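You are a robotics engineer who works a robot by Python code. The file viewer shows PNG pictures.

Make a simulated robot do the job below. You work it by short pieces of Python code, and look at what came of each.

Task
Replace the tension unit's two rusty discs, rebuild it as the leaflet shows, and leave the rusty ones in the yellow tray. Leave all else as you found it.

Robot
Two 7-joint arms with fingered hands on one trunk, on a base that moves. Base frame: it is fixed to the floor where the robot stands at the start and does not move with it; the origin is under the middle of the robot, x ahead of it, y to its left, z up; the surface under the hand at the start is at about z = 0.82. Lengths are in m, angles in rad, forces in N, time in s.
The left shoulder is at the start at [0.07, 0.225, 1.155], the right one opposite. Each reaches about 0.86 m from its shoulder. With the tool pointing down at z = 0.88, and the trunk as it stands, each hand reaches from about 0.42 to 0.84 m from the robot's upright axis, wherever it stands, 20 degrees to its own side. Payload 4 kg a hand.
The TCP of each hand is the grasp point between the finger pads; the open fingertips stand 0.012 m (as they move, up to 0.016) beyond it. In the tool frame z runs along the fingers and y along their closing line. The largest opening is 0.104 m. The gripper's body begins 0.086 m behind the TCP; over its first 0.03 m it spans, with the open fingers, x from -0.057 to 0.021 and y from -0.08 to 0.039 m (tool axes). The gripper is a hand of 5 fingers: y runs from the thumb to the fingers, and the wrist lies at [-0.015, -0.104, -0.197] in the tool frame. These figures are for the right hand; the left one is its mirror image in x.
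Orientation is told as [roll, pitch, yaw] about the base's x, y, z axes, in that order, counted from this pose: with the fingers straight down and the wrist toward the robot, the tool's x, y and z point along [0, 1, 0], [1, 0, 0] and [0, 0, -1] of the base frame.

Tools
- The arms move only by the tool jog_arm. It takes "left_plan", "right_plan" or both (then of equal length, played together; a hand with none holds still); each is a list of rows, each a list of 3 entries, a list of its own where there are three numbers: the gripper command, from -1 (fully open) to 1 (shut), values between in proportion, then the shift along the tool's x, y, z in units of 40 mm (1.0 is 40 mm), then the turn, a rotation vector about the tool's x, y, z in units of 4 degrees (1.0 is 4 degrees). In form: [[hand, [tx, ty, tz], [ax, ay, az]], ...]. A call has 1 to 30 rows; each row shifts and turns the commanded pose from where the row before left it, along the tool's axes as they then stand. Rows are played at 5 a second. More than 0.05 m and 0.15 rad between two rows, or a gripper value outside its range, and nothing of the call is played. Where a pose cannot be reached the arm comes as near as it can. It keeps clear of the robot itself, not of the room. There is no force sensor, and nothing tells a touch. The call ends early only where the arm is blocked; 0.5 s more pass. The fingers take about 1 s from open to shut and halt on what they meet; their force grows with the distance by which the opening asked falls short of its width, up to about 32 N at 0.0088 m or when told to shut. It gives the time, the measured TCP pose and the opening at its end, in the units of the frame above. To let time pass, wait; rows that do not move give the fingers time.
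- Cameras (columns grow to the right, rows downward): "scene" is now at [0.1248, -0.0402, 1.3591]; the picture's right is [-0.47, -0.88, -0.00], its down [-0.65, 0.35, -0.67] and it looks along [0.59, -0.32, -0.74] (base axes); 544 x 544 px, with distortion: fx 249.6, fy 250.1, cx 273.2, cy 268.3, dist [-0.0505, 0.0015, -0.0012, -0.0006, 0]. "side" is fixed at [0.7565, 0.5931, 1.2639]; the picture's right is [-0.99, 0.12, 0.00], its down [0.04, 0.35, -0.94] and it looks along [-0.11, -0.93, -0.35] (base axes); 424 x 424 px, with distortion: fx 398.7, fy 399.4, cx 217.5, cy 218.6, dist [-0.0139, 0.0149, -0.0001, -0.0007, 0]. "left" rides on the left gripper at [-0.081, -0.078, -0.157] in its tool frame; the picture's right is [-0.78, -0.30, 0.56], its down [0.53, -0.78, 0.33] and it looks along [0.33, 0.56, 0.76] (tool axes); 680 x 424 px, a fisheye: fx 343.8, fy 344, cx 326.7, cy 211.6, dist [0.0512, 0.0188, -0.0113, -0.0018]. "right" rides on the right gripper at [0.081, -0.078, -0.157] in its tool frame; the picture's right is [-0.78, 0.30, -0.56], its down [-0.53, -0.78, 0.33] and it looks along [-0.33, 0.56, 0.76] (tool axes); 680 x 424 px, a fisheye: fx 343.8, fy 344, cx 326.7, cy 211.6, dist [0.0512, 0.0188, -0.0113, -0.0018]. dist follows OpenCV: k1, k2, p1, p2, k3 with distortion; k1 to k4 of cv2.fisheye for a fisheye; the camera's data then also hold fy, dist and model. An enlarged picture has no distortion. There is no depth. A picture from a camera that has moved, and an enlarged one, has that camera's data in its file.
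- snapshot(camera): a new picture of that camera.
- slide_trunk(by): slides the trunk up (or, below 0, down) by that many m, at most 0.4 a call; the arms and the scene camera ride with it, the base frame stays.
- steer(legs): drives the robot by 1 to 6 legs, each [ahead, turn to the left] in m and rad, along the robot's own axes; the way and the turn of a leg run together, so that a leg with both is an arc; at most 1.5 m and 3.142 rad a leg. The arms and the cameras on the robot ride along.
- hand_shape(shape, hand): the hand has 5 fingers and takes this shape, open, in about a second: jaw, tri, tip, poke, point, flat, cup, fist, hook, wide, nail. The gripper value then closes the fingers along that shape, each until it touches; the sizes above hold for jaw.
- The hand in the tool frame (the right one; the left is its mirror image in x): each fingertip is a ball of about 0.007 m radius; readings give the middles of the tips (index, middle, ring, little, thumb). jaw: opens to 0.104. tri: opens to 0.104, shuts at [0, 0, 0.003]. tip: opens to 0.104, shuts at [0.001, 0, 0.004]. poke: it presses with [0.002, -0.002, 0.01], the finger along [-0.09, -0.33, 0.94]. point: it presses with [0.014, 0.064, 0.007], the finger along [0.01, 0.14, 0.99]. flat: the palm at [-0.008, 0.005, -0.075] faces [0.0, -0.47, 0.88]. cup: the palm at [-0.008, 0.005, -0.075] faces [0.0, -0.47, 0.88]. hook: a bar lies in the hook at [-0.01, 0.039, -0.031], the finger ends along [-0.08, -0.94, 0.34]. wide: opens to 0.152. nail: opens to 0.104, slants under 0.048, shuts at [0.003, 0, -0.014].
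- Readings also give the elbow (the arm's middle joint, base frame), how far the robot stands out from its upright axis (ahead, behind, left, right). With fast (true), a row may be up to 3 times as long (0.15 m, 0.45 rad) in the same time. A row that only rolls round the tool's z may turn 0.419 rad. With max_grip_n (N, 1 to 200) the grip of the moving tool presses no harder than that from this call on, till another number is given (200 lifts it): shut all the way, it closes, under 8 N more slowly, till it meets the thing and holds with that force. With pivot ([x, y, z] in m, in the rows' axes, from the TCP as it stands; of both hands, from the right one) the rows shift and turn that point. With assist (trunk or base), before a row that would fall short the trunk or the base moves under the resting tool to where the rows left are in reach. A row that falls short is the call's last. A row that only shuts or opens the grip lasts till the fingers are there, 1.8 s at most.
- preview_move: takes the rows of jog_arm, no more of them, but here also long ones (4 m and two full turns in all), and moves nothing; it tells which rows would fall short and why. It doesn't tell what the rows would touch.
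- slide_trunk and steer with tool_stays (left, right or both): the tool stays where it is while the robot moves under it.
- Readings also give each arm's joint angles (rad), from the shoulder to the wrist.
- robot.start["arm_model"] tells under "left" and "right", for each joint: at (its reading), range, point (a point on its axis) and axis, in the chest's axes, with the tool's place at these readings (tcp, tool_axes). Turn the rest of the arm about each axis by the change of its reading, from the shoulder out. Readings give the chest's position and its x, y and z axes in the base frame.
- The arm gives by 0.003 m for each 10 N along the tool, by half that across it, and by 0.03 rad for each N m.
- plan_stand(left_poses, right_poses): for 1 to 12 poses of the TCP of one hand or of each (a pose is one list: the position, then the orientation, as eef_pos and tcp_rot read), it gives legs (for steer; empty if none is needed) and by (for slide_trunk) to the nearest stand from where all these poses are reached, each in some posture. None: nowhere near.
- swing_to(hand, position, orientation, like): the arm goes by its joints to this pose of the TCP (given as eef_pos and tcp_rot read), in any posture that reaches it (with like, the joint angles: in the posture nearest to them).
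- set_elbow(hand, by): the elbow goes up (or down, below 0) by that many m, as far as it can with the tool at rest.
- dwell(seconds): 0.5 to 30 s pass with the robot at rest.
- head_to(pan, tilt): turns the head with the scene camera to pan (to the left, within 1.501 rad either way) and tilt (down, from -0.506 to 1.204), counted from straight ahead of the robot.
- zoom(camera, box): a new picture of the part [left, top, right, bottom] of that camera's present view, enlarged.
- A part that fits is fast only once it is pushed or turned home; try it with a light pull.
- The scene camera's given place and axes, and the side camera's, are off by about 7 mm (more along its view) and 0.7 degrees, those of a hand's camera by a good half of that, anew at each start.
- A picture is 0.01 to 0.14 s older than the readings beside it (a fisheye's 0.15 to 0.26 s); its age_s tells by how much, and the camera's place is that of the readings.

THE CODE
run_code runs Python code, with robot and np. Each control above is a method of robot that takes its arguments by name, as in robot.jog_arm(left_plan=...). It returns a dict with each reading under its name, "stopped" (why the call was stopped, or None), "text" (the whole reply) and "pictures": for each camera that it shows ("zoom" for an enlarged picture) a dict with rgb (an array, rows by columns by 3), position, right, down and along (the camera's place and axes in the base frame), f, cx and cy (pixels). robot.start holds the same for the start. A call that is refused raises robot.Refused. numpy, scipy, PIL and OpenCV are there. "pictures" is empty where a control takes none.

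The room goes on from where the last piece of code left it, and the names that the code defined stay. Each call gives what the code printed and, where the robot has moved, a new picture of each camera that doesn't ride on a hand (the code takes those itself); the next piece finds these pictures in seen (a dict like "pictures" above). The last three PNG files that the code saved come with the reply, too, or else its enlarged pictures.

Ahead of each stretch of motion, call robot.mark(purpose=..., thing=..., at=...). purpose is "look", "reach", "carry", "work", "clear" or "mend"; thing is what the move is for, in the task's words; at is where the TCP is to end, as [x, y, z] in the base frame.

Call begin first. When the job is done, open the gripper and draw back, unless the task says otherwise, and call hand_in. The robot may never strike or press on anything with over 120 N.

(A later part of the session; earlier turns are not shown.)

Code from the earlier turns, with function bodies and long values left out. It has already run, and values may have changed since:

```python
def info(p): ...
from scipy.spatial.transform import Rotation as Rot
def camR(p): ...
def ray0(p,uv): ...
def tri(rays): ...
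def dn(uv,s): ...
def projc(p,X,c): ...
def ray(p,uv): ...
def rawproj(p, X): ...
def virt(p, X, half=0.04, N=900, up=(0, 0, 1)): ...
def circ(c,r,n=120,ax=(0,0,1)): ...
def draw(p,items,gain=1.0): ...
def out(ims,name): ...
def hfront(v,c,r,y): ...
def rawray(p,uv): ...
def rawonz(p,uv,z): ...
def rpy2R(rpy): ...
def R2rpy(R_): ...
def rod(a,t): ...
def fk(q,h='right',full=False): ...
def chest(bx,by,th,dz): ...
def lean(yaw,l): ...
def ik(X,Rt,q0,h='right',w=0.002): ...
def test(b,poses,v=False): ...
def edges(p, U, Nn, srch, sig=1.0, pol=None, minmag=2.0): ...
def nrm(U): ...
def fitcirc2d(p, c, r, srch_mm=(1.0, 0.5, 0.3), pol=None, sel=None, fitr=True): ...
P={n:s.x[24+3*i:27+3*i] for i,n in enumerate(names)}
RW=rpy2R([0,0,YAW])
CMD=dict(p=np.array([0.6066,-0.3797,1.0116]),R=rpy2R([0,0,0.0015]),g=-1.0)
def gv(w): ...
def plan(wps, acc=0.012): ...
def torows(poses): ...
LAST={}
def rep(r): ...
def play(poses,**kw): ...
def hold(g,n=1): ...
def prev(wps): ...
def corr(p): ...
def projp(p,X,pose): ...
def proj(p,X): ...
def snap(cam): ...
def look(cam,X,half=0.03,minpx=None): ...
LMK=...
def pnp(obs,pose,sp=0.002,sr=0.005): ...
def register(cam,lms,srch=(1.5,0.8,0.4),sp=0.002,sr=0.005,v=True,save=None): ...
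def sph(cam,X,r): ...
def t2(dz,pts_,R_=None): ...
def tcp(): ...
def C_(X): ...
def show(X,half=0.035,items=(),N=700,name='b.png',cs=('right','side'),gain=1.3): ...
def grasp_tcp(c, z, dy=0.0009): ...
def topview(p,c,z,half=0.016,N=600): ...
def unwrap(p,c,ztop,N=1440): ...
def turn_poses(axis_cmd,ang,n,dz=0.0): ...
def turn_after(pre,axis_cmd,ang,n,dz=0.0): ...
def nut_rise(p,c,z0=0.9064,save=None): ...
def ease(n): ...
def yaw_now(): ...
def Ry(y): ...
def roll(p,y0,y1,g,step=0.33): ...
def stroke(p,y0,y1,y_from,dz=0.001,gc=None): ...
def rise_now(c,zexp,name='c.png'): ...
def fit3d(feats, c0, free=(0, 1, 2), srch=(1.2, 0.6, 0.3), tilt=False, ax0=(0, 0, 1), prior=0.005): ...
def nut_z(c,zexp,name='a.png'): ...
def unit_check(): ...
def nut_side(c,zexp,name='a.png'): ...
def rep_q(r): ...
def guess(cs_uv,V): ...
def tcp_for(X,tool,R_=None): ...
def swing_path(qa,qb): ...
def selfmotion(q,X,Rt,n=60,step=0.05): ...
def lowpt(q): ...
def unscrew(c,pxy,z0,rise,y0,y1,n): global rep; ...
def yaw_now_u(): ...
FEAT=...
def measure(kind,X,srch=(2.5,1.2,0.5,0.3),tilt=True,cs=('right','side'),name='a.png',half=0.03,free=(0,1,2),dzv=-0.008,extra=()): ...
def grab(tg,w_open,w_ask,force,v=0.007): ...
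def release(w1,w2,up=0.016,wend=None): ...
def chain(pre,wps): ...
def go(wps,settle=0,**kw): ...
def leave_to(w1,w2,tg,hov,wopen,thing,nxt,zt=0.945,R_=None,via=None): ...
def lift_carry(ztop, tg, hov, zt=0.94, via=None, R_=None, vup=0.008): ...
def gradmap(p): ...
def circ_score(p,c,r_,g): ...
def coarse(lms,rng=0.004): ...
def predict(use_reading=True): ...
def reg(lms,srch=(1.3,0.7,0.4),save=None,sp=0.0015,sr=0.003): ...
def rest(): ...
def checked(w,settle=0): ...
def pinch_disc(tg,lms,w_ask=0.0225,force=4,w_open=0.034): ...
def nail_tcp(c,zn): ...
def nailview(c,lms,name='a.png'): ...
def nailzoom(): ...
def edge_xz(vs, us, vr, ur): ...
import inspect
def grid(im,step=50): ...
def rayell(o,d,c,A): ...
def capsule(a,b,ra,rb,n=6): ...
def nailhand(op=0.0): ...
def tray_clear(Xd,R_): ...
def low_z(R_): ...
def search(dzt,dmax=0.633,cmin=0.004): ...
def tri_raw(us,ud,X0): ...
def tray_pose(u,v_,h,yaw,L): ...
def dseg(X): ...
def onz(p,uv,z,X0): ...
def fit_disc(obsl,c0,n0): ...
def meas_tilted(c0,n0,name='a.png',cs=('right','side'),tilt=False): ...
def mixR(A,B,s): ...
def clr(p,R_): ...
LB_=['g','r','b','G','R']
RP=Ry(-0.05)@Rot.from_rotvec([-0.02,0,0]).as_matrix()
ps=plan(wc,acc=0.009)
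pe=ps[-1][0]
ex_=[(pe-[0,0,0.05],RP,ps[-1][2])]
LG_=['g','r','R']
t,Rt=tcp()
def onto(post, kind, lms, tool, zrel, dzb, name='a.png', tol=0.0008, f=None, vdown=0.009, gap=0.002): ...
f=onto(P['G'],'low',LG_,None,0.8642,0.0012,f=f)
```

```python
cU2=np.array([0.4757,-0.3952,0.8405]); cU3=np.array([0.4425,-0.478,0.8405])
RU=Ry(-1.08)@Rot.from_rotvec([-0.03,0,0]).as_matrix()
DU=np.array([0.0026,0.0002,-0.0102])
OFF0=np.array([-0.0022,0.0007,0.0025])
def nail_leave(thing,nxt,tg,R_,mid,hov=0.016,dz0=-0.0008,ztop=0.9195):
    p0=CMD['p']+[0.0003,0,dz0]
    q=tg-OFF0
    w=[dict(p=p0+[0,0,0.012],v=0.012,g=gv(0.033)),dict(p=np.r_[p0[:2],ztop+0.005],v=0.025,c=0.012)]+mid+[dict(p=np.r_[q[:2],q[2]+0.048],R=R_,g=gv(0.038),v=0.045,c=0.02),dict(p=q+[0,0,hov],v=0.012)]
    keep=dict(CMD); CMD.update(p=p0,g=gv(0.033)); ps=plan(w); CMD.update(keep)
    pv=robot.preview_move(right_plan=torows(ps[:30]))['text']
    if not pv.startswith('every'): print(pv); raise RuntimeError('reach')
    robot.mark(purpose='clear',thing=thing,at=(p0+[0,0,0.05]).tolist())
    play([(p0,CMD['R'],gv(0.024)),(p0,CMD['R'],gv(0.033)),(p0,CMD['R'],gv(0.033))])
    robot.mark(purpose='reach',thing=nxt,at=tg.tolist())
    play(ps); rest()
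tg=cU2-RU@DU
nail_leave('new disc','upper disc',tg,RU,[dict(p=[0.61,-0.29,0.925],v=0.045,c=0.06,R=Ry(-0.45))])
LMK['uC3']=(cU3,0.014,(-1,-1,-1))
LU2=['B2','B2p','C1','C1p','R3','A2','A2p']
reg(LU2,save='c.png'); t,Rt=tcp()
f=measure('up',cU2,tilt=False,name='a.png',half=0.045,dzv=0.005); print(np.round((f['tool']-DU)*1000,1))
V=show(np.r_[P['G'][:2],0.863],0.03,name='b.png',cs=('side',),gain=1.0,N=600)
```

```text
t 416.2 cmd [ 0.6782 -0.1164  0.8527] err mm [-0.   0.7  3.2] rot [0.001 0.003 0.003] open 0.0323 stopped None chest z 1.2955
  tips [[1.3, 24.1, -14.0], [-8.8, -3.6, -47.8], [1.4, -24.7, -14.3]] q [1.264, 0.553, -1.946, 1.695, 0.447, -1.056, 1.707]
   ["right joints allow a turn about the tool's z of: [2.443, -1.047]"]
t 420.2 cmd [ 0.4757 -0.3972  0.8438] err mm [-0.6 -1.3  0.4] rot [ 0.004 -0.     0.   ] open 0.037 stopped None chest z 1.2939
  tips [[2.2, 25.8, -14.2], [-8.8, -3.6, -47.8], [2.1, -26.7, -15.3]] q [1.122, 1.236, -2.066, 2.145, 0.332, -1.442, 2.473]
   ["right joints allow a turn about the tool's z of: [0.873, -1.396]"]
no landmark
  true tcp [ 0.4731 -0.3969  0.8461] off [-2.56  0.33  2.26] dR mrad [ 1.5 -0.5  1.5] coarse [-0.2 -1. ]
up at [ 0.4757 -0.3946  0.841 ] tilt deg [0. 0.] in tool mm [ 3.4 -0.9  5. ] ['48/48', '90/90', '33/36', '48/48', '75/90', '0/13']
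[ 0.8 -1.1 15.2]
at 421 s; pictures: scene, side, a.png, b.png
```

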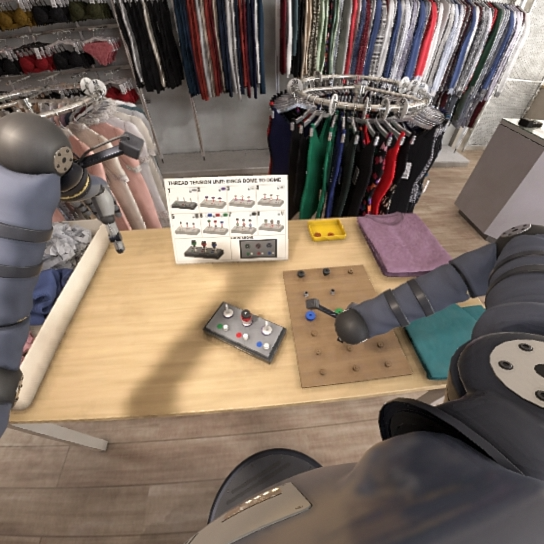

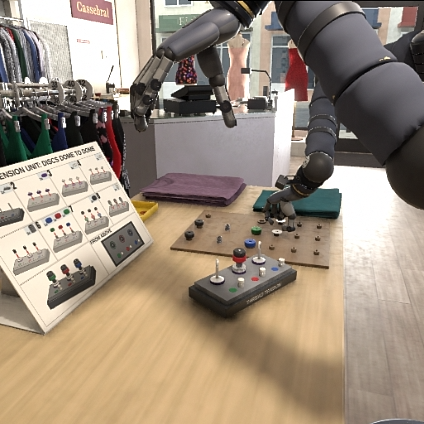

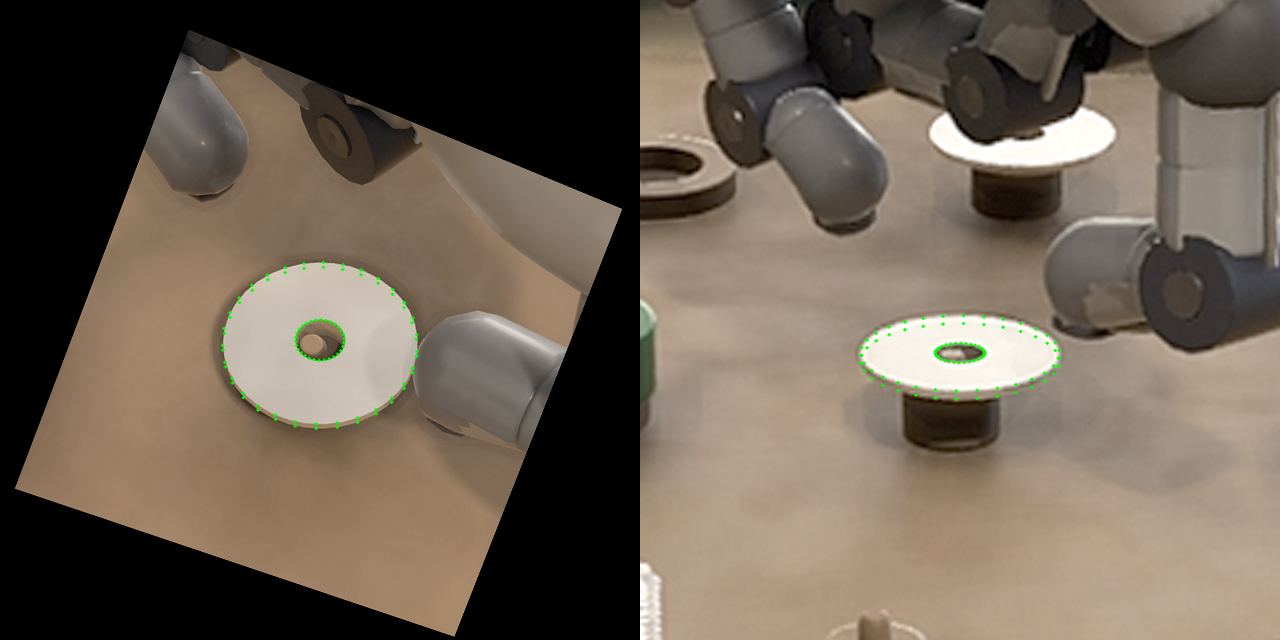

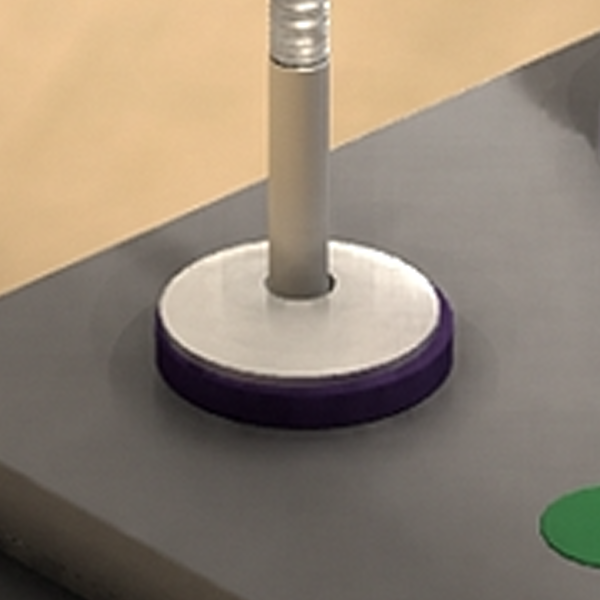

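```python
def nail_pick(c,key,lms,DUx,force=5.5):
    reg([key]+lms); t,Rt=tcp(); d=Rt.T@(c-t)-DUx; print('d',np.round(d*1000,1))
    p=CMD['p']+Rt@d
    checked([dict(p=p,g=gv(0.033),v=0.006)])
    for it in range(3):
        reg([key]+lms); t,Rt=tcp(); d=Rt.T@(c-t)-DUx; print('d',np.round(d*1000,1))
        ok=abs(d[0])<0.0012 and abs(d[1])<0.0015 and -0.0018<d[2]<0.001
        p=CMD['p']+Rt@(d*[0.6,0.6,0.9]*(np.abs(d)>0.0004))
        if ok: break
        play([(p,CMD['R'],CMD['g'])]); rest()
    assert ok
    play([(p,CMD['R'],gv(0.026)),(p,CMD['R'],gv(0.013)),(p,CMD['R'],gv(0.013)),(p,CMD['R'],gv(0.013))],max_grip_n=force)
    assert LAST['right_opening']>0.017
    return p
p=nail_pick(cU2,'uC2',['R3'],DU)
robot.mark(purpose='carry',thing='upper disc',at=(np.r_[P['B'][:2],0.869]-RP@np.array([0.003,0,-0.0088])).tolist())
checked([dict(p=p+[0,0,0.012],v=0.004)])
predict(); t,Rt=tcp(); f=measure('up',t+Rt@np.array([0.0028,0.0002,-0.0088]),tilt=True,name='a.png',half=0.03,dzv=0.0); print(LAST['right_opening'])
```

```text
right shift mm [ 0.09  0.09 -0.07] rot mrad [ 0.1 -0.1  0. ] {'uC2': 0.0}
  true tcp [ 0.4731 -0.3974  0.8457] off [-2.56 -0.22  1.89] dR mrad [ 1.6 -0.6  1.5] coarse [ 0.  -0.2]
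d [ 0.7 -1.1 15.4]
t 421.9 cmd [ 0.476  -0.3963  0.8284] err mm [ 0.4 -1.7  2.4] rot [ 0.004 -0.     0.001] open 0.0333 stopped None chest z 1.2939
  tips [[2.4, 23.6, -14.5], [-9.9, -3.4, -47.3], [2.4, -24.6, -15.0]] q [1.093, 1.206, -2.066, 2.105, 0.318, -1.424, 2.496]
   ["right joints allow a turn about the tool's z of: [0.873, -1.571]"]
right shift mm [ 0.18 -0.05 -0.01] rot mrad [-0.  -0.1  0.1] {'uC2': 0.0}
  true tcp [ 0.4742 -0.3973  0.8315] off [-1.81 -0.96  3.11] dR mrad [ 1.5 -0.6  1.6] coarse [0. 0.]
d [-0.3 -1.   1.2]
t 422.7 cmd [ 0.4757 -0.3958  0.8273] err mm [ 0.5 -1.   2. ] rot [0.004 0.002 0.   ] open 0.0339 stopped None chest z 1.2939
  tips [[2.4, 23.6, -14.5], [-9.9, -3.4, -47.3], [1.6, -24.9, -15.1]] q [1.089, 1.201, -2.066, 2.103, 0.316, -1.426, 2.499]
   ["right joints allow a turn about the tool's z of: [0.873, -1.571]"]
right shift mm [ 0.03  0.05 -0.04] rot mrad [ 0. -0.  0.] {'uC2': 0.0}
  true tcp [ 0.4738 -0.3961  0.8304] off [-1.9  -0.35  3.08] dR mrad [ 1.5 -0.5  1.5] coarse [ 0.2 -0.4]
d [-0.5  0.2  0.1]
t 425.5 cmd [ 0.4755 -0.3959  0.8273] err mm [-0.2 -1.6  2.7] rot [0.004 0.002 0.   ] open 0.0212 stopped None chest z 1.294
  tips [[2.6, 17.1, -14.7], [-9.4, -4.0, -55.0], [2.6, -19.0, -15.1]] q [1.089, 1.204, -2.066, 2.105, 0.316, -1.424, 2.499]
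   ["right joints allow a turn about the tool's z of: [0.873, -1.571]"]
t 426.6 cmd [ 0.4755 -0.3959  0.8393] err mm [ 0.2 -0.8  2. ] rot [0.004 0.002 0.   ] open 0.0204 stopped None chest z 1.2939
  tips [[2.9, 17.5, -13.0], [-8.4, -2.1, -57.8], [2.6, -19.0, -15.1]] q [1.103, 1.225, -2.056, 2.136, 0.326, -1.442, 2.48]
   ["right joints allow a turn about the tool's z of: [0.873, -1.396]"]
up at [ 0.4761 -0.3951  0.8504] tilt deg [-0.7 -0.8] in tool mm [ 2.9  0.5 -8. ] ['39/40', '90/90', '25/25', '20/40', '38/86', '4/16']
0.0204
at 427 s; pictures: scene, side, a.png
```

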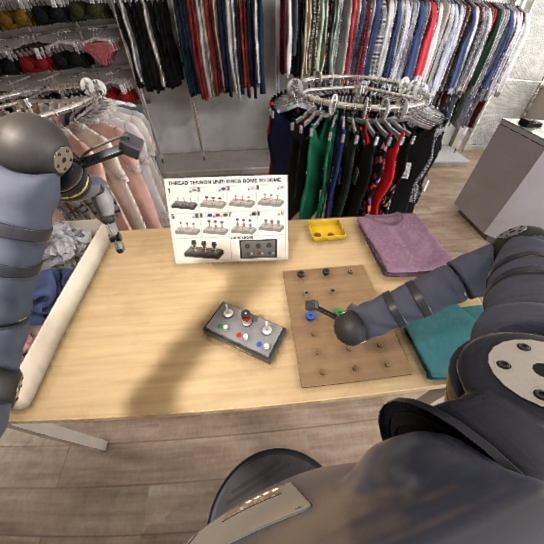

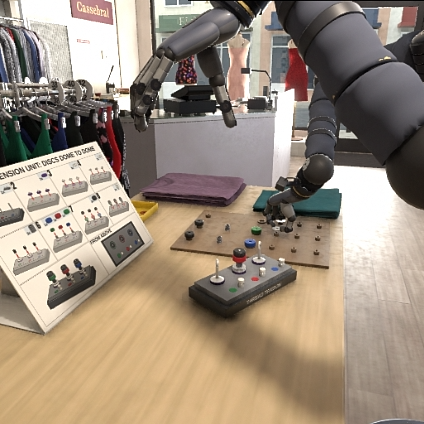

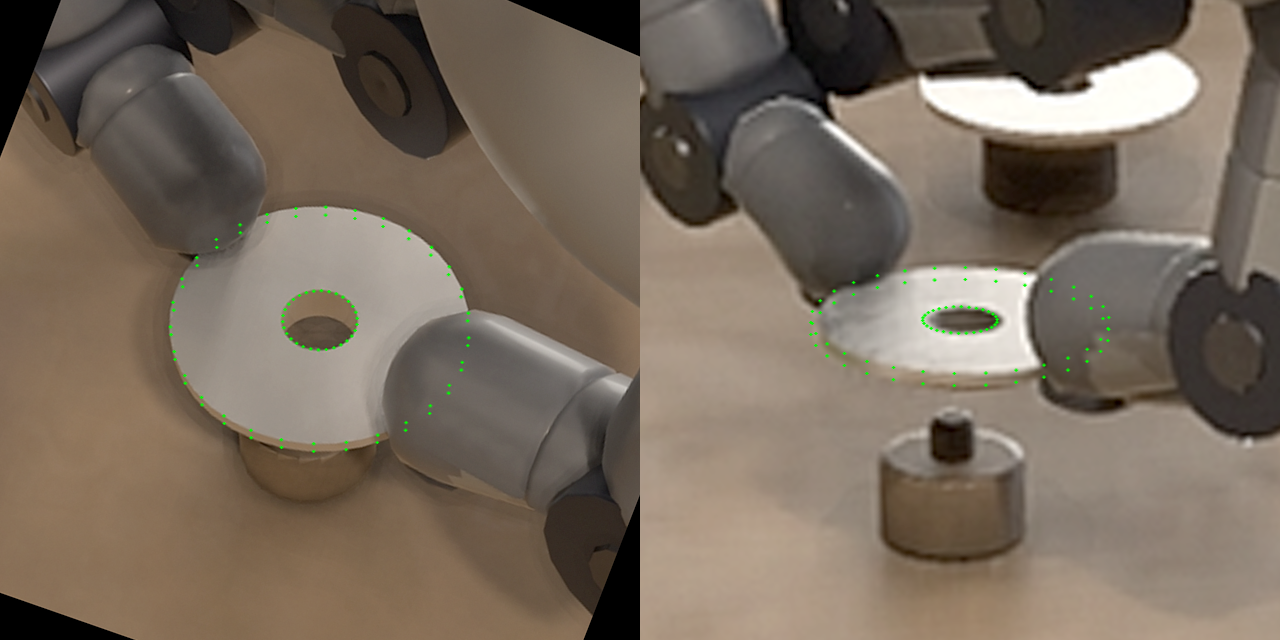

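```python
OFFP={'B':np.array([-0.0024,0.0011,0.0026]),'G':np.array([-0.003,0.0,0.0024])}
def carry_post(k,kind,tool,dzb,R_,mid,lms,gap=0.0035,up=0.022):
    post=P[k]; qP=np.r_[post[:2],post[2]+dzb+gap]-R_@tool-OFFP[k]; p0=CMD['p'].copy()
    w=[dict(p=p0+[0,0,up],v=0.02,c=0.012)]+mid+[dict(p=qP+[-0.003,-0.01,0.02],R=R_,v=0.04,c=0.012),dict(p=qP+[0,0,0.008],v=0.012,c=0.004),dict(p=qP,v=0.006)]
    ps=plan(w,acc=0.009); pv=robot.preview_move(right_plan=torows(ps[:30]))['text']
    if not pv.startswith('every'): print(pv); raise RuntimeError('reach')
    play(ps); rest(); reg(lms); t,Rt=tcp()
    f=measure(kind,t+Rt@tool,tilt=True,name='b.png',half=0.03,dzv=-0.005,extra=[circ(post,0.002,10)]); print('off post',np.round((f['c']-post)*1000,2),LAST['right_opening'])
    return f
f=carry_post('B','up',np.array([0.003,0.0002,-0.0085]),0.004,RP,[dict(p=[0.535,-0.30,0.895],v=0.04,c=0.05,R=Ry(-0.5))],LB_)
assert LAST['right_opening']>0.0165
f=onto(P['B'],'up',LB_,None,0.8694,0.004,f=f,tol=0.001)
```

```text
t 430.6 cmd [ 0.5743 -0.1929  0.903 ] err mm [-1.2 -0.7  1.7] rot [ 0.001 -0.004 -0.001] open 0.0204 stopped None chest z 1.2964
  tips [[2.9, 17.5, -13.0], [-8.4, -2.1, -57.8], [2.6, -19.0, -15.1]] q [1.332, 0.915, -2.042, 2.185, 0.302, -1.183, 1.777]
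   ["right joints allow a turn about the tool's z of: [1.571, -1.047]"]
right shift mm [-0.15  0.07 -0.84] rot mrad [ 0.5 -2.  -3.3] {'g': 0.06, 'r': 0.05, 'b': 0.09, 'G': 0.08, 'R': 0.05}
  true tcp [ 0.5703 -0.1924  0.9051] off [-3.99  0.52  2.12] dR mrad [ 2.  -2.5 -1.8] coarse [ 1.2 -1. ]
up at [ 0.5705 -0.1891  0.9139] tilt deg [ 0.7 -2. ] in tool mm [ 3.3  0.2 -8.8] ['40/40', '84/88', '25/25', '29/41', '79/90', '1/8']
off post [-1.63 -0.3   7.31] 0.0204
t 431.5 cmd [ 0.5759 -0.1926  0.9017] err mm [-1.9  0.1  1.6] rot [-0.    -0.004 -0.001] open 0.0204 stopped None chest z 1.2964
  tips [[2.9, 17.5, -13.0], [-8.4, -2.1, -57.8], [2.6, -19.0, -15.1]] q [1.332, 0.913, -2.04, 2.178, 0.304, -1.18, 1.775]
   ["right joints allow a turn about the tool's z of: [1.571, -1.047]"]
right shift mm [-0.57  0.41  0.09] rot mrad [-0.5 -2.1 -4. ] {'g': 0.08, 'r': 0.04, 'b': 0.06, 'G': 0.1, 'R': 0.05}
  true tcp [ 0.5721 -0.1923  0.9047] off [-3.83  0.28  3.  ] dR mrad [ 1.  -2.6 -2.5] coarse [-0.8  0.4]
up at [ 0.5721 -0.1889  0.9136] tilt deg [ 0.8 -2.1] in tool mm [ 3.4  0.  -8.9] ['41/41', '70/80', '23/23', '35/41', '86/90', '5/14']
off post [ 0.04 -0.12  7.05] 0.0204
t 433.9 cmd [ 0.5759 -0.1925  0.8574] err mm [-1.5 -1.9  0.7] rot [ 0.001 -0.004 -0.001] open 0.0206 stopped None chest z 1.2966
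  tips [[3.7, 17.8, -13.9], [-8.4, -2.1, -57.8], [1.8, -18.9, -14.4]] q [1.241, 0.866, -2.065, 2.075, 0.206, -1.129, 1.834]
   ["right joints allow a turn about the tool's z of: [1.745, -1.047]"]
right shift mm [-0.46  0.57  0.25] rot mrad [-1.  -2.5 -3.9] {'g': 0.08, 'r': 0.04, 'b': 0.07, 'G': 0.09, 'R': 0.01}
  true tcp [ 0.572  -0.1929  0.8602] off [-3.91 -0.44  2.75] dR mrad [ 0.5 -3.  -2.4] coarse [-0.2 -0.4]
up at [ 0.5716 -0.1896  0.8692] tilt deg [-2.4 -3.1] in tool mm [ 3.3 -0.3 -9. ] ['31/32', '49/57', '19/20', '16/34', '32/87', '19/29']
off post [-0.45 -0.83 -0.25] 0.0206
at 434 s; pictures: scene, side, b.png, a.png
```

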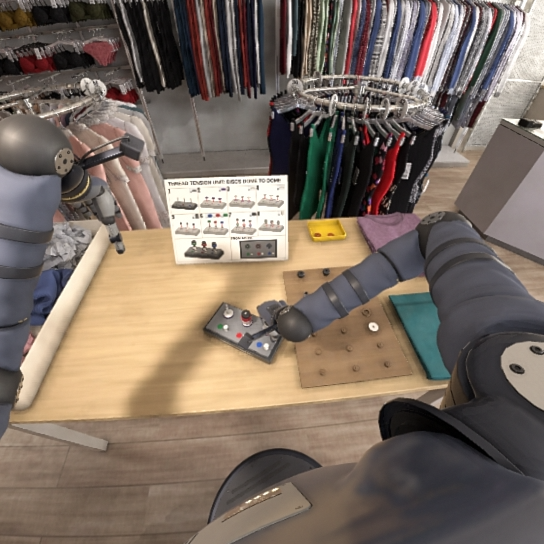

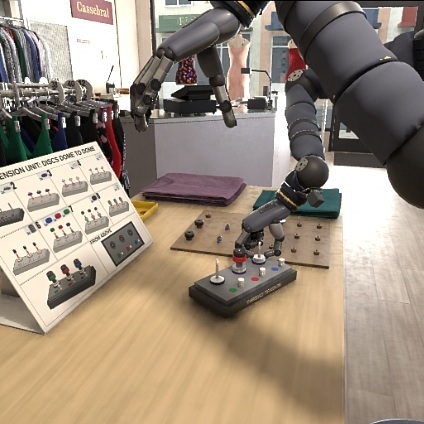

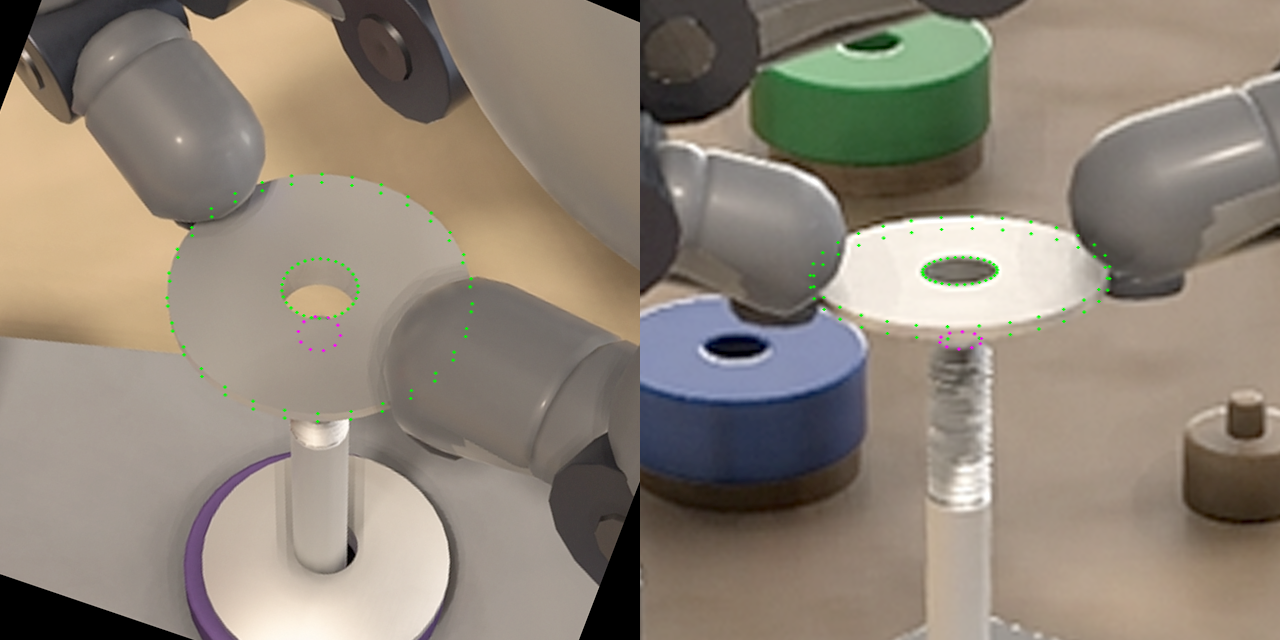

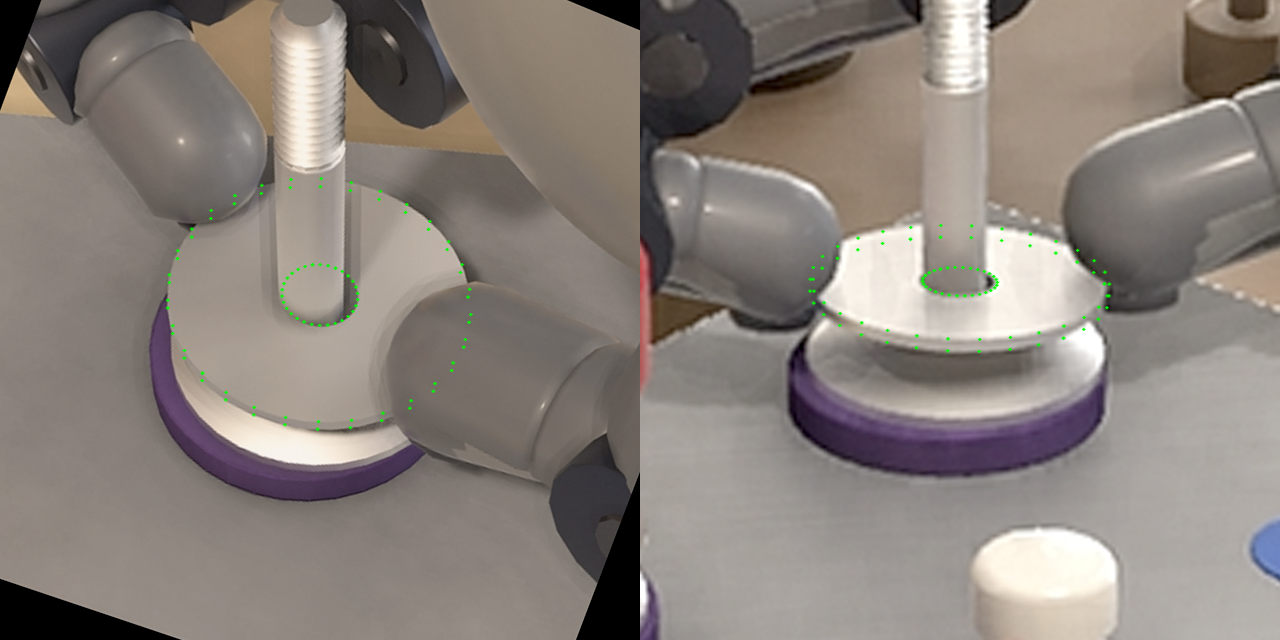

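```python
tg=cU3-RU@DU
OFF0=np.array([-0.0018,-0.0005,0.003])
nail_leave('upper disc','upper disc',tg,RU,[dict(p=[0.53,-0.33,0.915],v=0.045,c=0.06,R=Ry(-0.5))],dz0=0.0)
predict()
f=measure('up',cU3,tilt=False,name='a.png',half=0.045,dzv=0.005); print(np.round((f['tool']-DU)*1000,1))
V=show(np.r_[P['B'][:2],0.866],0.03,name='b.png',cs=('side',),gain=1.0,N=600)
```

```text
t 435.9 cmd [ 0.5762 -0.1925  0.8574] err mm [-0.2 -1.3  2.5] rot [ 0.001 -0.004 -0.001] open 0.033 stopped None chest z 1.2966
  tips [[1.6, 23.4, -13.8], [-8.8, -4.1, -47.0], [1.6, -24.3, -15.1]] q [1.243, 0.867, -2.063, 2.075, 0.208, -1.127, 1.833]
   ["right joints allow a turn about the tool's z of: [1.745, -1.047]"]
t 439.6 cmd [ 0.4421 -0.4788  0.8433] err mm [-0.6 -2.2  1.5] rot [ 0.001 -0.004  0.   ] open 0.0372 stopped None chest z 1.2962
  tips [[2.2, 25.3, -14.4], [-8.8, -4.1, -47.0], [1.2, -26.0, -15.3]] q [1.108, 1.478, -2.103, 2.103, 0.218, -1.208, 2.384]
   ["right joints allow a turn about the tool's z of: [1.047, -6.109]"]
up at [ 0.4415 -0.4785  0.8403] tilt deg [0. 0.] in tool mm [ 2.9 -0.2  5.8] ['48/48', '90/90', '33/36', '19/48', '39/90', '0/12']
[ 0.3 -0.4 16. ]
at 440 s; pictures: scene, side, a.png, b.png
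```

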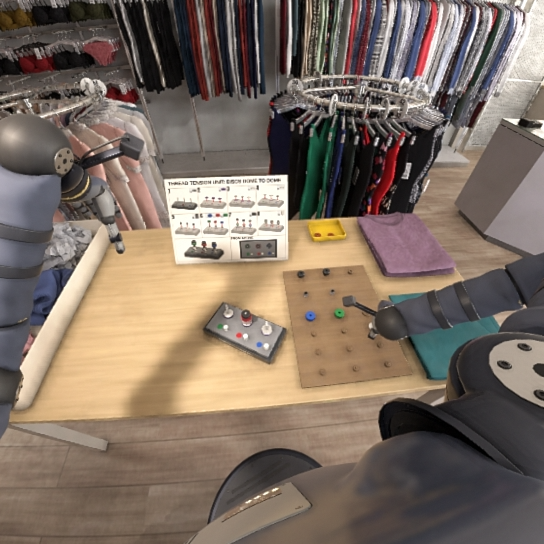

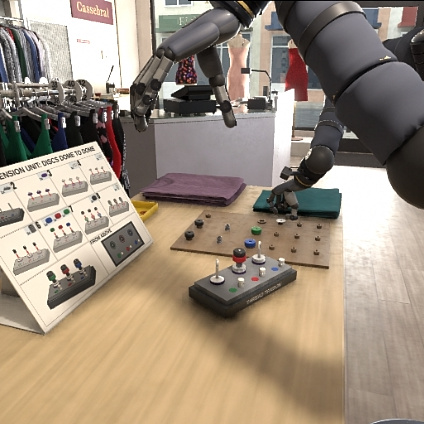

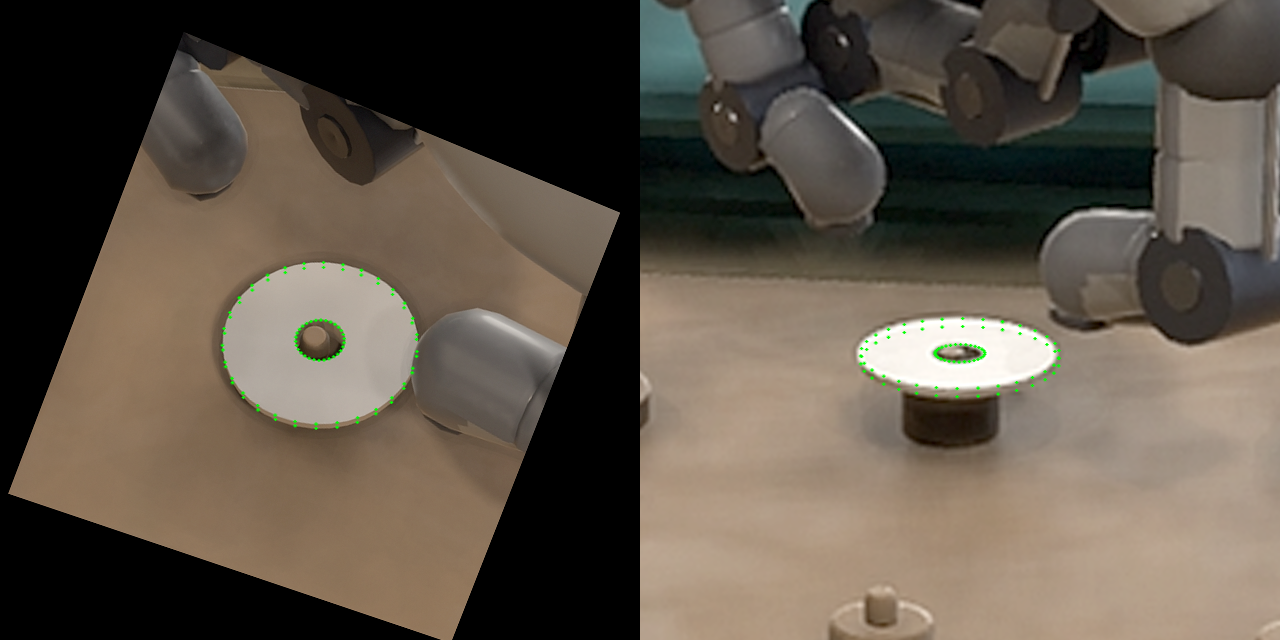

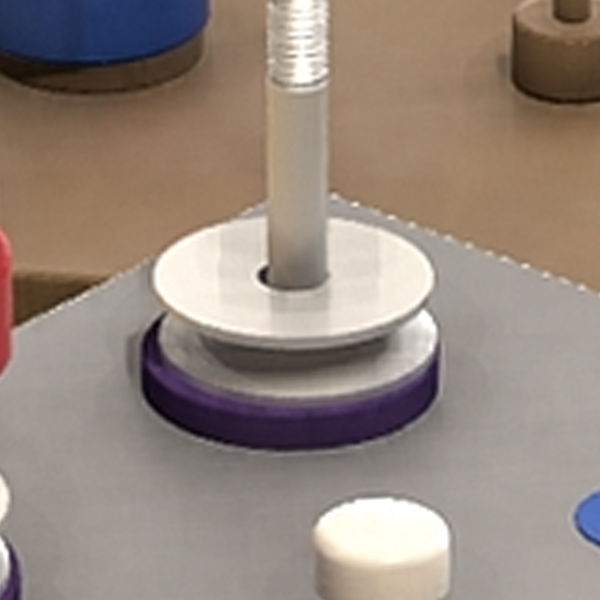

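```python
cU3=np.array([0.4418,-0.4784,0.8405]); LMK['uC3']=(cU3,0.014,(-1,-1,-1))
p=nail_pick(cU3,'uC3',['R3'],np.array([0.0026,0.0002,-0.0105]))
robot.mark(purpose='carry',thing='upper disc',at=(np.r_[P['G'][:2],0.869]-RP@np.array([0.003,0,-0.0088])).tolist())
checked([dict(p=p+[0,0,0.012],v=0.004)])
predict(); t,Rt=tcp(); f=measure('up',t+Rt@np.array([0.0028,0.0002,-0.0088]),tilt=True,name='a.png',half=0.03,dzv=0.0); print(LAST['right_opening'])
```

```text
right shift mm [-0.08  0.48  1.19] rot mrad [0.8 1.5 3.2] {'uC3': 0.03, 'R3': 0.03}
  true tcp [ 0.4395 -0.4792  0.8473] off [-2.59 -0.4   4.  ] dR mrad [2.3 1.  4.7] coarse [-0.2 -0.4]
d [-0.2  0.  17.3]
t 441.1 cmd [ 0.4421 -0.4793  0.826 ] err mm [ 0.2 -0.2  0.5] rot [ 0.002 -0.004  0.   ] open 0.0323 stopped None chest z 1.2962
  tips [[2.5, 22.9, -13.1], [-8.8, -4.1, -47.0], [1.6, -23.8, -14.2]] q [1.072, 1.429, -2.112, 2.054, 0.197, -1.192, 2.435]
   ["right joints allow a turn about the tool's z of: [1.047, -1.222]"]
right shift mm [-0.01  0.68  1.12] rot mrad [0.8 1.5 2.9] {'uC3': 0.03, 'R3': 0.03}
  true tcp [ 0.439  -0.479   0.8296] off [-3.11  0.28  3.57] dR mrad [2.3 1.  4.4] coarse [0.8 0.4]
d [ 0.1  0.9 -0.4]
t 443.6 cmd [ 0.4424 -0.4798  0.8264] err mm [-0.9  0.2  1.9] rot [-0.    -0.004 -0.001] open 0.0218 stopped None chest z 1.2962
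  tips [[2.5, 17.3, -14.3], [-9.0, -3.8, -53.3], [2.6, -19.6, -15.3]] q [1.075, 1.435, -2.11, 2.058, 0.197, -1.192, 2.429]
   ["right joints allow a turn about the tool's z of: [1.047, -1.222]"]
t 444.7 cmd [ 0.4424 -0.4798  0.8384] err mm [-0.6  0.1  0.3] rot [ 0.001 -0.003  0.001] open 0.0196 stopped None chest z 1.2962
  tips [[2.2, 17.4, -13.4], [-8.9, -3.0, -57.0], [2.7, -17.9, -15.2]] q [1.086, 1.461, -2.098, 2.087, 0.209, -1.204, 2.403]
   ["right joints allow a turn about the tool's z of: [1.047, -6.109]"]
up at [ 0.4426 -0.4772  0.8497] tilt deg [-2.3 -2.1] in tool mm [ 3.6  0.6 -8.7] ['38/40', '87/90', '25/25', '29/46', '64/90', '4/16']
0.0193
at 445 s; pictures: scene, side, a.png
```

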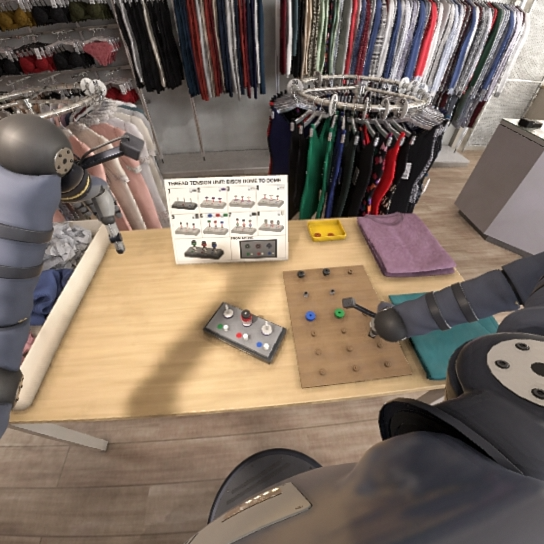

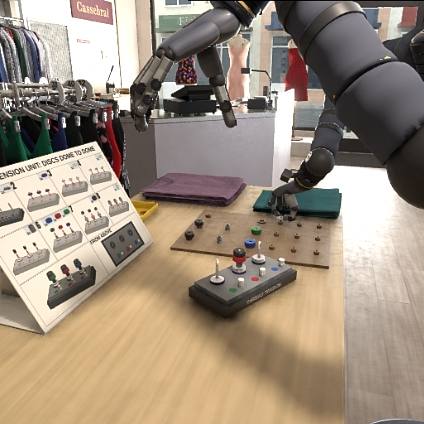

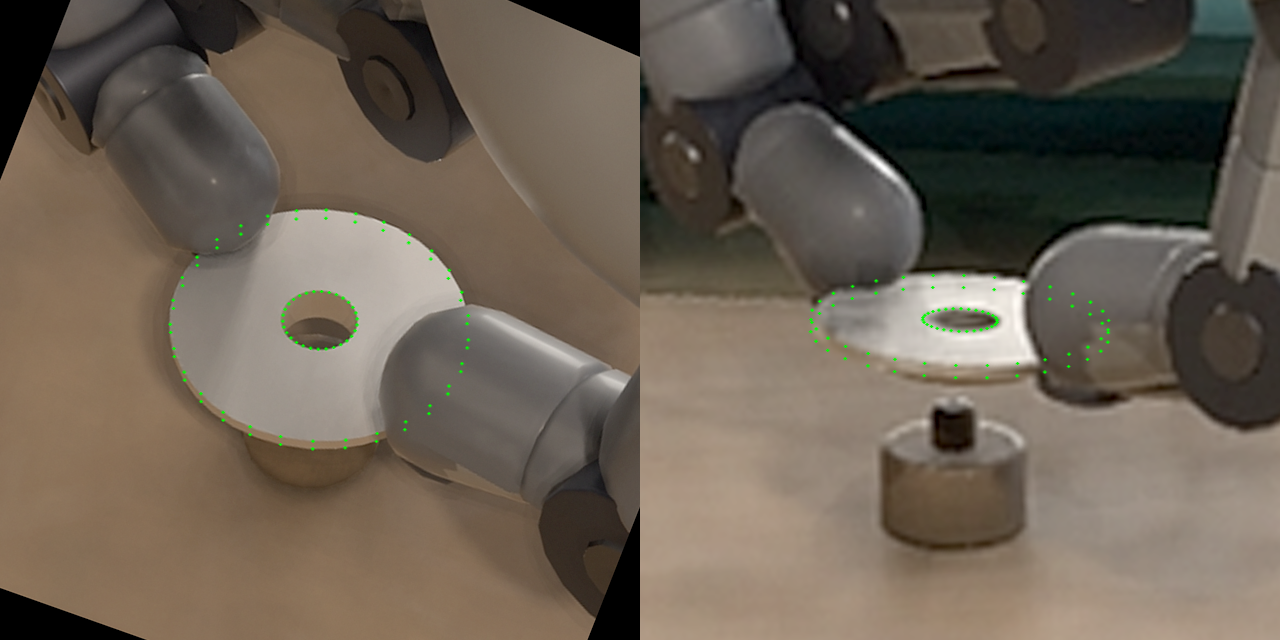

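```python
OFFP['G']=np.array([-0.0036,0.0,0.0024])
f=carry_post('G','up',np.array([0.0038,0.0004,-0.0088]),0.004,RP,[dict(p=[0.56,-0.335,0.895],v=0.04,c=0.06,R=Ry(-0.55)),dict(p=[0.665,-0.2,0.928],R=Ry(-0.15),v=0.04,c=0.04)],LG_)
assert LAST['right_opening']>0.0155
f=onto(P['G'],'up',LG_,None,0.8697,0.004,f=f,tol=0.001)
```

```text
t 449.2 cmd [ 0.6783 -0.1172  0.9029] err mm [-0.7  0.5  0.1] rot [ 0.002 -0.     0.003] open 0.0191 stopped None chest z 1.2966
  tips [[2.9, 17.0, -12.8], [-8.9, -3.0, -57.0], [1.9, -18.6, -14.7]] q [1.339, 0.595, -1.908, 1.794, 0.525, -1.121, 1.66]
   ["right joints allow a turn about the tool's z of: [2.094, -0.873]"]
right shift mm [-0.34 -0.34 -0.79] rot mrad [ 0.7 -1.8  0.4] {'g': 0.04, 'r': 0.05, 'R': 0.04}
  true tcp [ 0.6753 -0.1161  0.9038] off [-3.06  1.03  0.95] dR mrad [ 2.2 -2.3  1.9] coarse [ 0.  -0.2]
up at [ 0.6754 -0.1124  0.9131] tilt deg [-0.  -3.6] in tool mm [ 3.7  0.1 -9.2] ['35/35', '89/90', '25/25', '23/33', '90/90', '16/28']
off post [0.22 0.97 6.49] 0.0191
t 451.3 cmd [ 0.6782 -0.1179  0.8595] err mm [0.5 0.7 2.2] rot [ 0.002 -0.002  0.003] open 0.019 stopped None chest z 1.2963
  tips [[2.9, 17.0, -12.8], [-8.9, -3.0, -57.0], [1.9, -18.6, -14.7]] q [1.265, 0.56, -1.934, 1.703, 0.45, -1.059, 1.698]
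   ["right joints allow a turn about the tool's z of: [2.269, -1.047]"]
right shift mm [ 0.06 -0.11 -0.07] rot mrad [ 0.  -0.3 -0.4] {'g': 0.0, 'R': 0.0}
  true tcp [ 0.676  -0.1168  0.862 ] off [-2.18  1.04  2.51] dR mrad [ 1.5 -0.8  1.1] coarse [ 0.2 -0.2]
up at [ 0.6759 -0.1131  0.8711] tilt deg [-0.5 -3.4] in tool mm [ 3.7 -0.1 -9.1] ['28/33', '34/60', '25/25', '21/29', '72/88', '22/26']
off post [0.78 0.27 1.45] 0.019
at 452 s; pictures: scene, side, b.png, a.png
```

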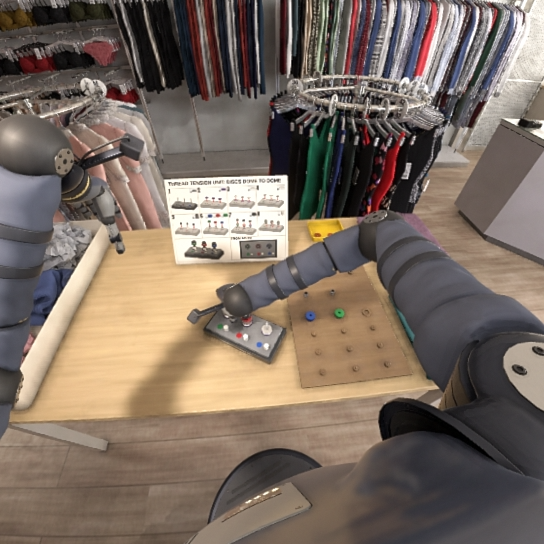

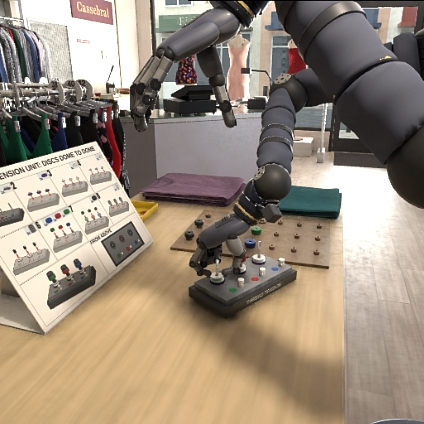

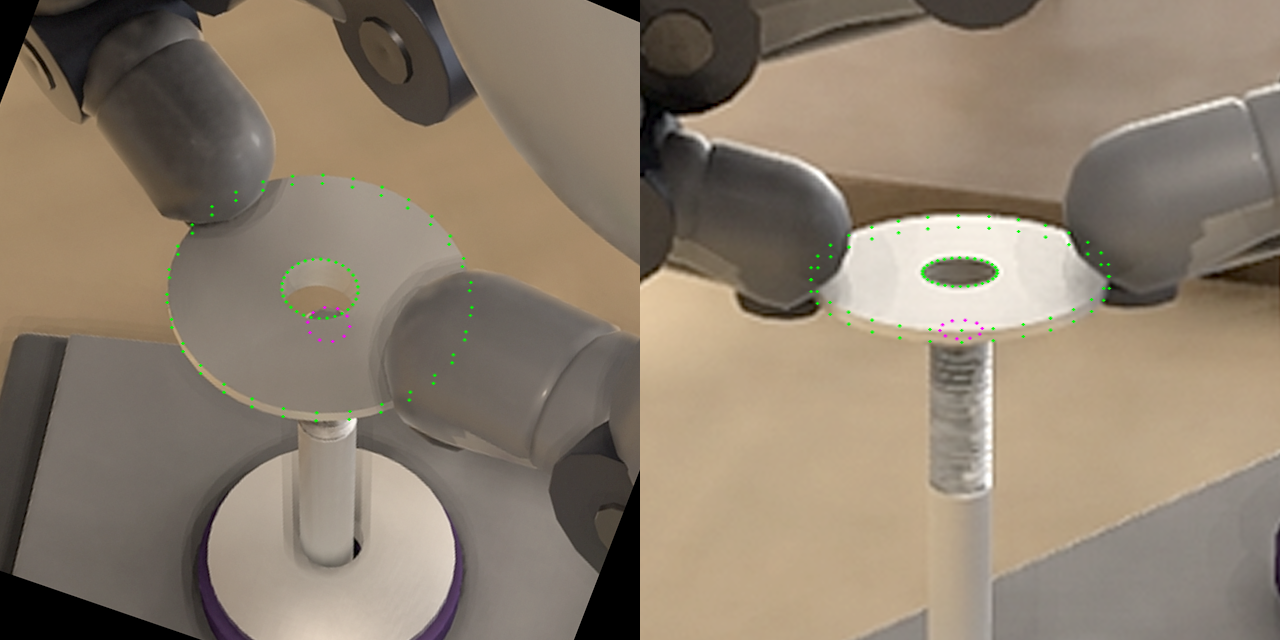

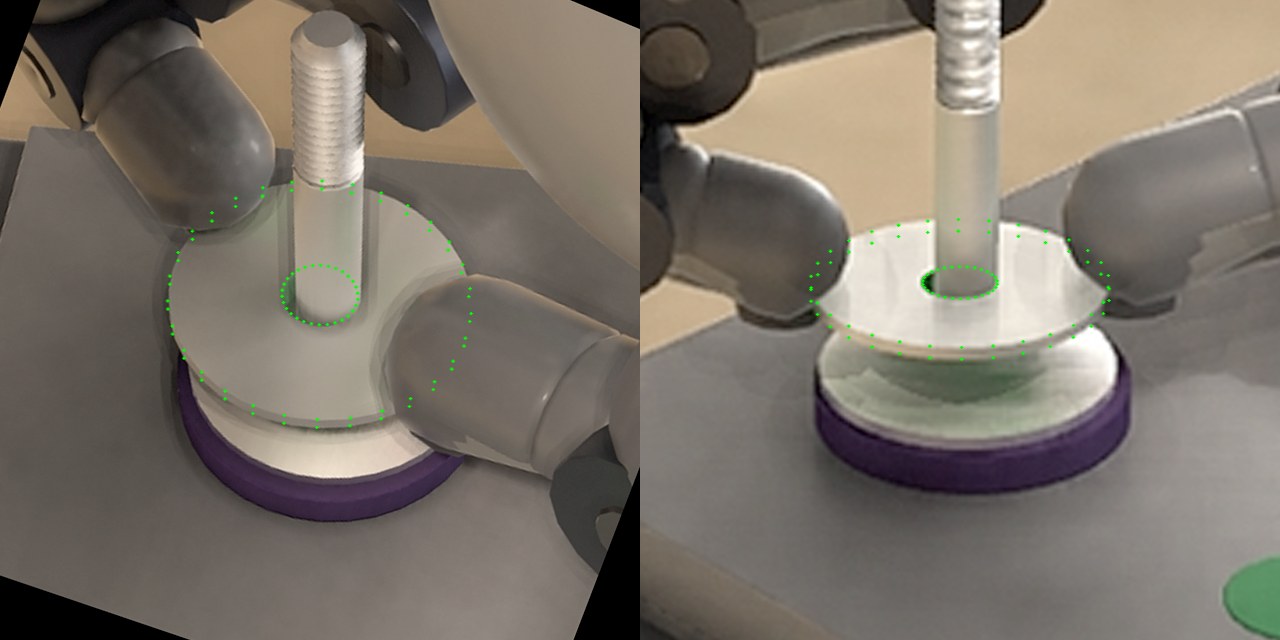

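```python
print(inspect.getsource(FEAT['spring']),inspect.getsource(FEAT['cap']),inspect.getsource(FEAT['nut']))
cSB=np.array([0.640,-0.365,0.8447]); cSG=np.array([0.606,-0.448,0.8447])
p0=CMD['p']+[-0.0004,0,-0.0018]
play([(p0,CMD['R'],CMD['g'])])
robot.mark(purpose='clear',thing='upper disc',at=(p0+[0,0,0.05]).tolist())
play([(p0,CMD['R'],gv(0.024)),(p0,CMD['R'],gv(0.033)),(p0,CMD['R'],gv(0.033))])
tg=grasp_tcp(cSB,0.8392,0.0015); q=tg-np.array([-0.0022,0.0005,0.002])
robot.mark(purpose='reach',thing='spring',at=tg.tolist())
w=[dict(p=p0+[0,0,0.012],v=0.012),dict(p=np.r_[p0[:2],0.93],v=0.025,c=0.012),dict(p=[0.665,-0.24,0.935],v=0.045,c=0.05,R=Ry(-0.15)),dict(p=np.r_[q[:2],0.888],R=RW,v=0.045)]
go(w)
r=robot.hand_shape(shape='tri',hand='right'); LAST.clear(); LAST.update(r); CMD['g']=-1.0
p1=CMD['p'].copy()
checked([dict(p=p1-[0,0,0.012],g=gv(0.04),v=0.006),dict(p=q+[0,0,0.02],g=gv(0.026),v=0.008)])
LSB=['capB','R1','H1','H2']
predict(); t,Rt=tcp()
f=measure('spring',cSB,tilt=False,name='a.png',half=0.035,dzv=0.0)
V=show(np.r_[P['G'][:2],0.866],0.03,name='b.png',cs=('side',),gain=1.0,N=600)
```

```text
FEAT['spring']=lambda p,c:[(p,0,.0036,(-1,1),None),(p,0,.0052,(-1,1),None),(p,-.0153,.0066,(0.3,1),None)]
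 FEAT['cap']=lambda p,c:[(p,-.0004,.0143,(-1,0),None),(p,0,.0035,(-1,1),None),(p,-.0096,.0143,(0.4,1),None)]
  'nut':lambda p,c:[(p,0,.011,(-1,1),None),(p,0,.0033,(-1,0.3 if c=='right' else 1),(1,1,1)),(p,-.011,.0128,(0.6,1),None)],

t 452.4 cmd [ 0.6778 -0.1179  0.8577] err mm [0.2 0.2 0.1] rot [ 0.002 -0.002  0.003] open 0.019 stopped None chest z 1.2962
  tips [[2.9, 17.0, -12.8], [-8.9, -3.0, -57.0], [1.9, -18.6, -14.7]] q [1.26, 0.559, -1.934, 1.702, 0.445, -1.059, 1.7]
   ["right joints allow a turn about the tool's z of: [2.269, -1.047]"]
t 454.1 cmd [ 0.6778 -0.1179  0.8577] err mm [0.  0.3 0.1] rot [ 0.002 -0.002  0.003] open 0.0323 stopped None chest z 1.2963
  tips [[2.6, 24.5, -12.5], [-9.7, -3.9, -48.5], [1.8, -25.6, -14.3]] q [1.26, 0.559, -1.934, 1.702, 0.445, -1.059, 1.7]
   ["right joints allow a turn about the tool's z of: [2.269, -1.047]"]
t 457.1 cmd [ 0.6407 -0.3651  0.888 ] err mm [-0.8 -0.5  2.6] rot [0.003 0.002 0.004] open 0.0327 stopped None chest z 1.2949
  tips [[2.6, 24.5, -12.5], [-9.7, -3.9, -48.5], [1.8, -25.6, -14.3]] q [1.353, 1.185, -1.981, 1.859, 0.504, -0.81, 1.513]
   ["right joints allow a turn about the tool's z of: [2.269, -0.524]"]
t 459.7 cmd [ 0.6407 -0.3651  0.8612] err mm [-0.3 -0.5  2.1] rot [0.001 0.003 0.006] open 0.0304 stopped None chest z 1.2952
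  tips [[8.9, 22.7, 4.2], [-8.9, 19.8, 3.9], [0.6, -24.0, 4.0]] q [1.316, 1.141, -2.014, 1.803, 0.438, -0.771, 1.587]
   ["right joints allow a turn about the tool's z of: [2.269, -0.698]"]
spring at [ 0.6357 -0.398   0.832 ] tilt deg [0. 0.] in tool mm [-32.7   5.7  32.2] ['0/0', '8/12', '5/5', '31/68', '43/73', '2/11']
at 460 s; pictures: scene, side, a.png, b.png
```

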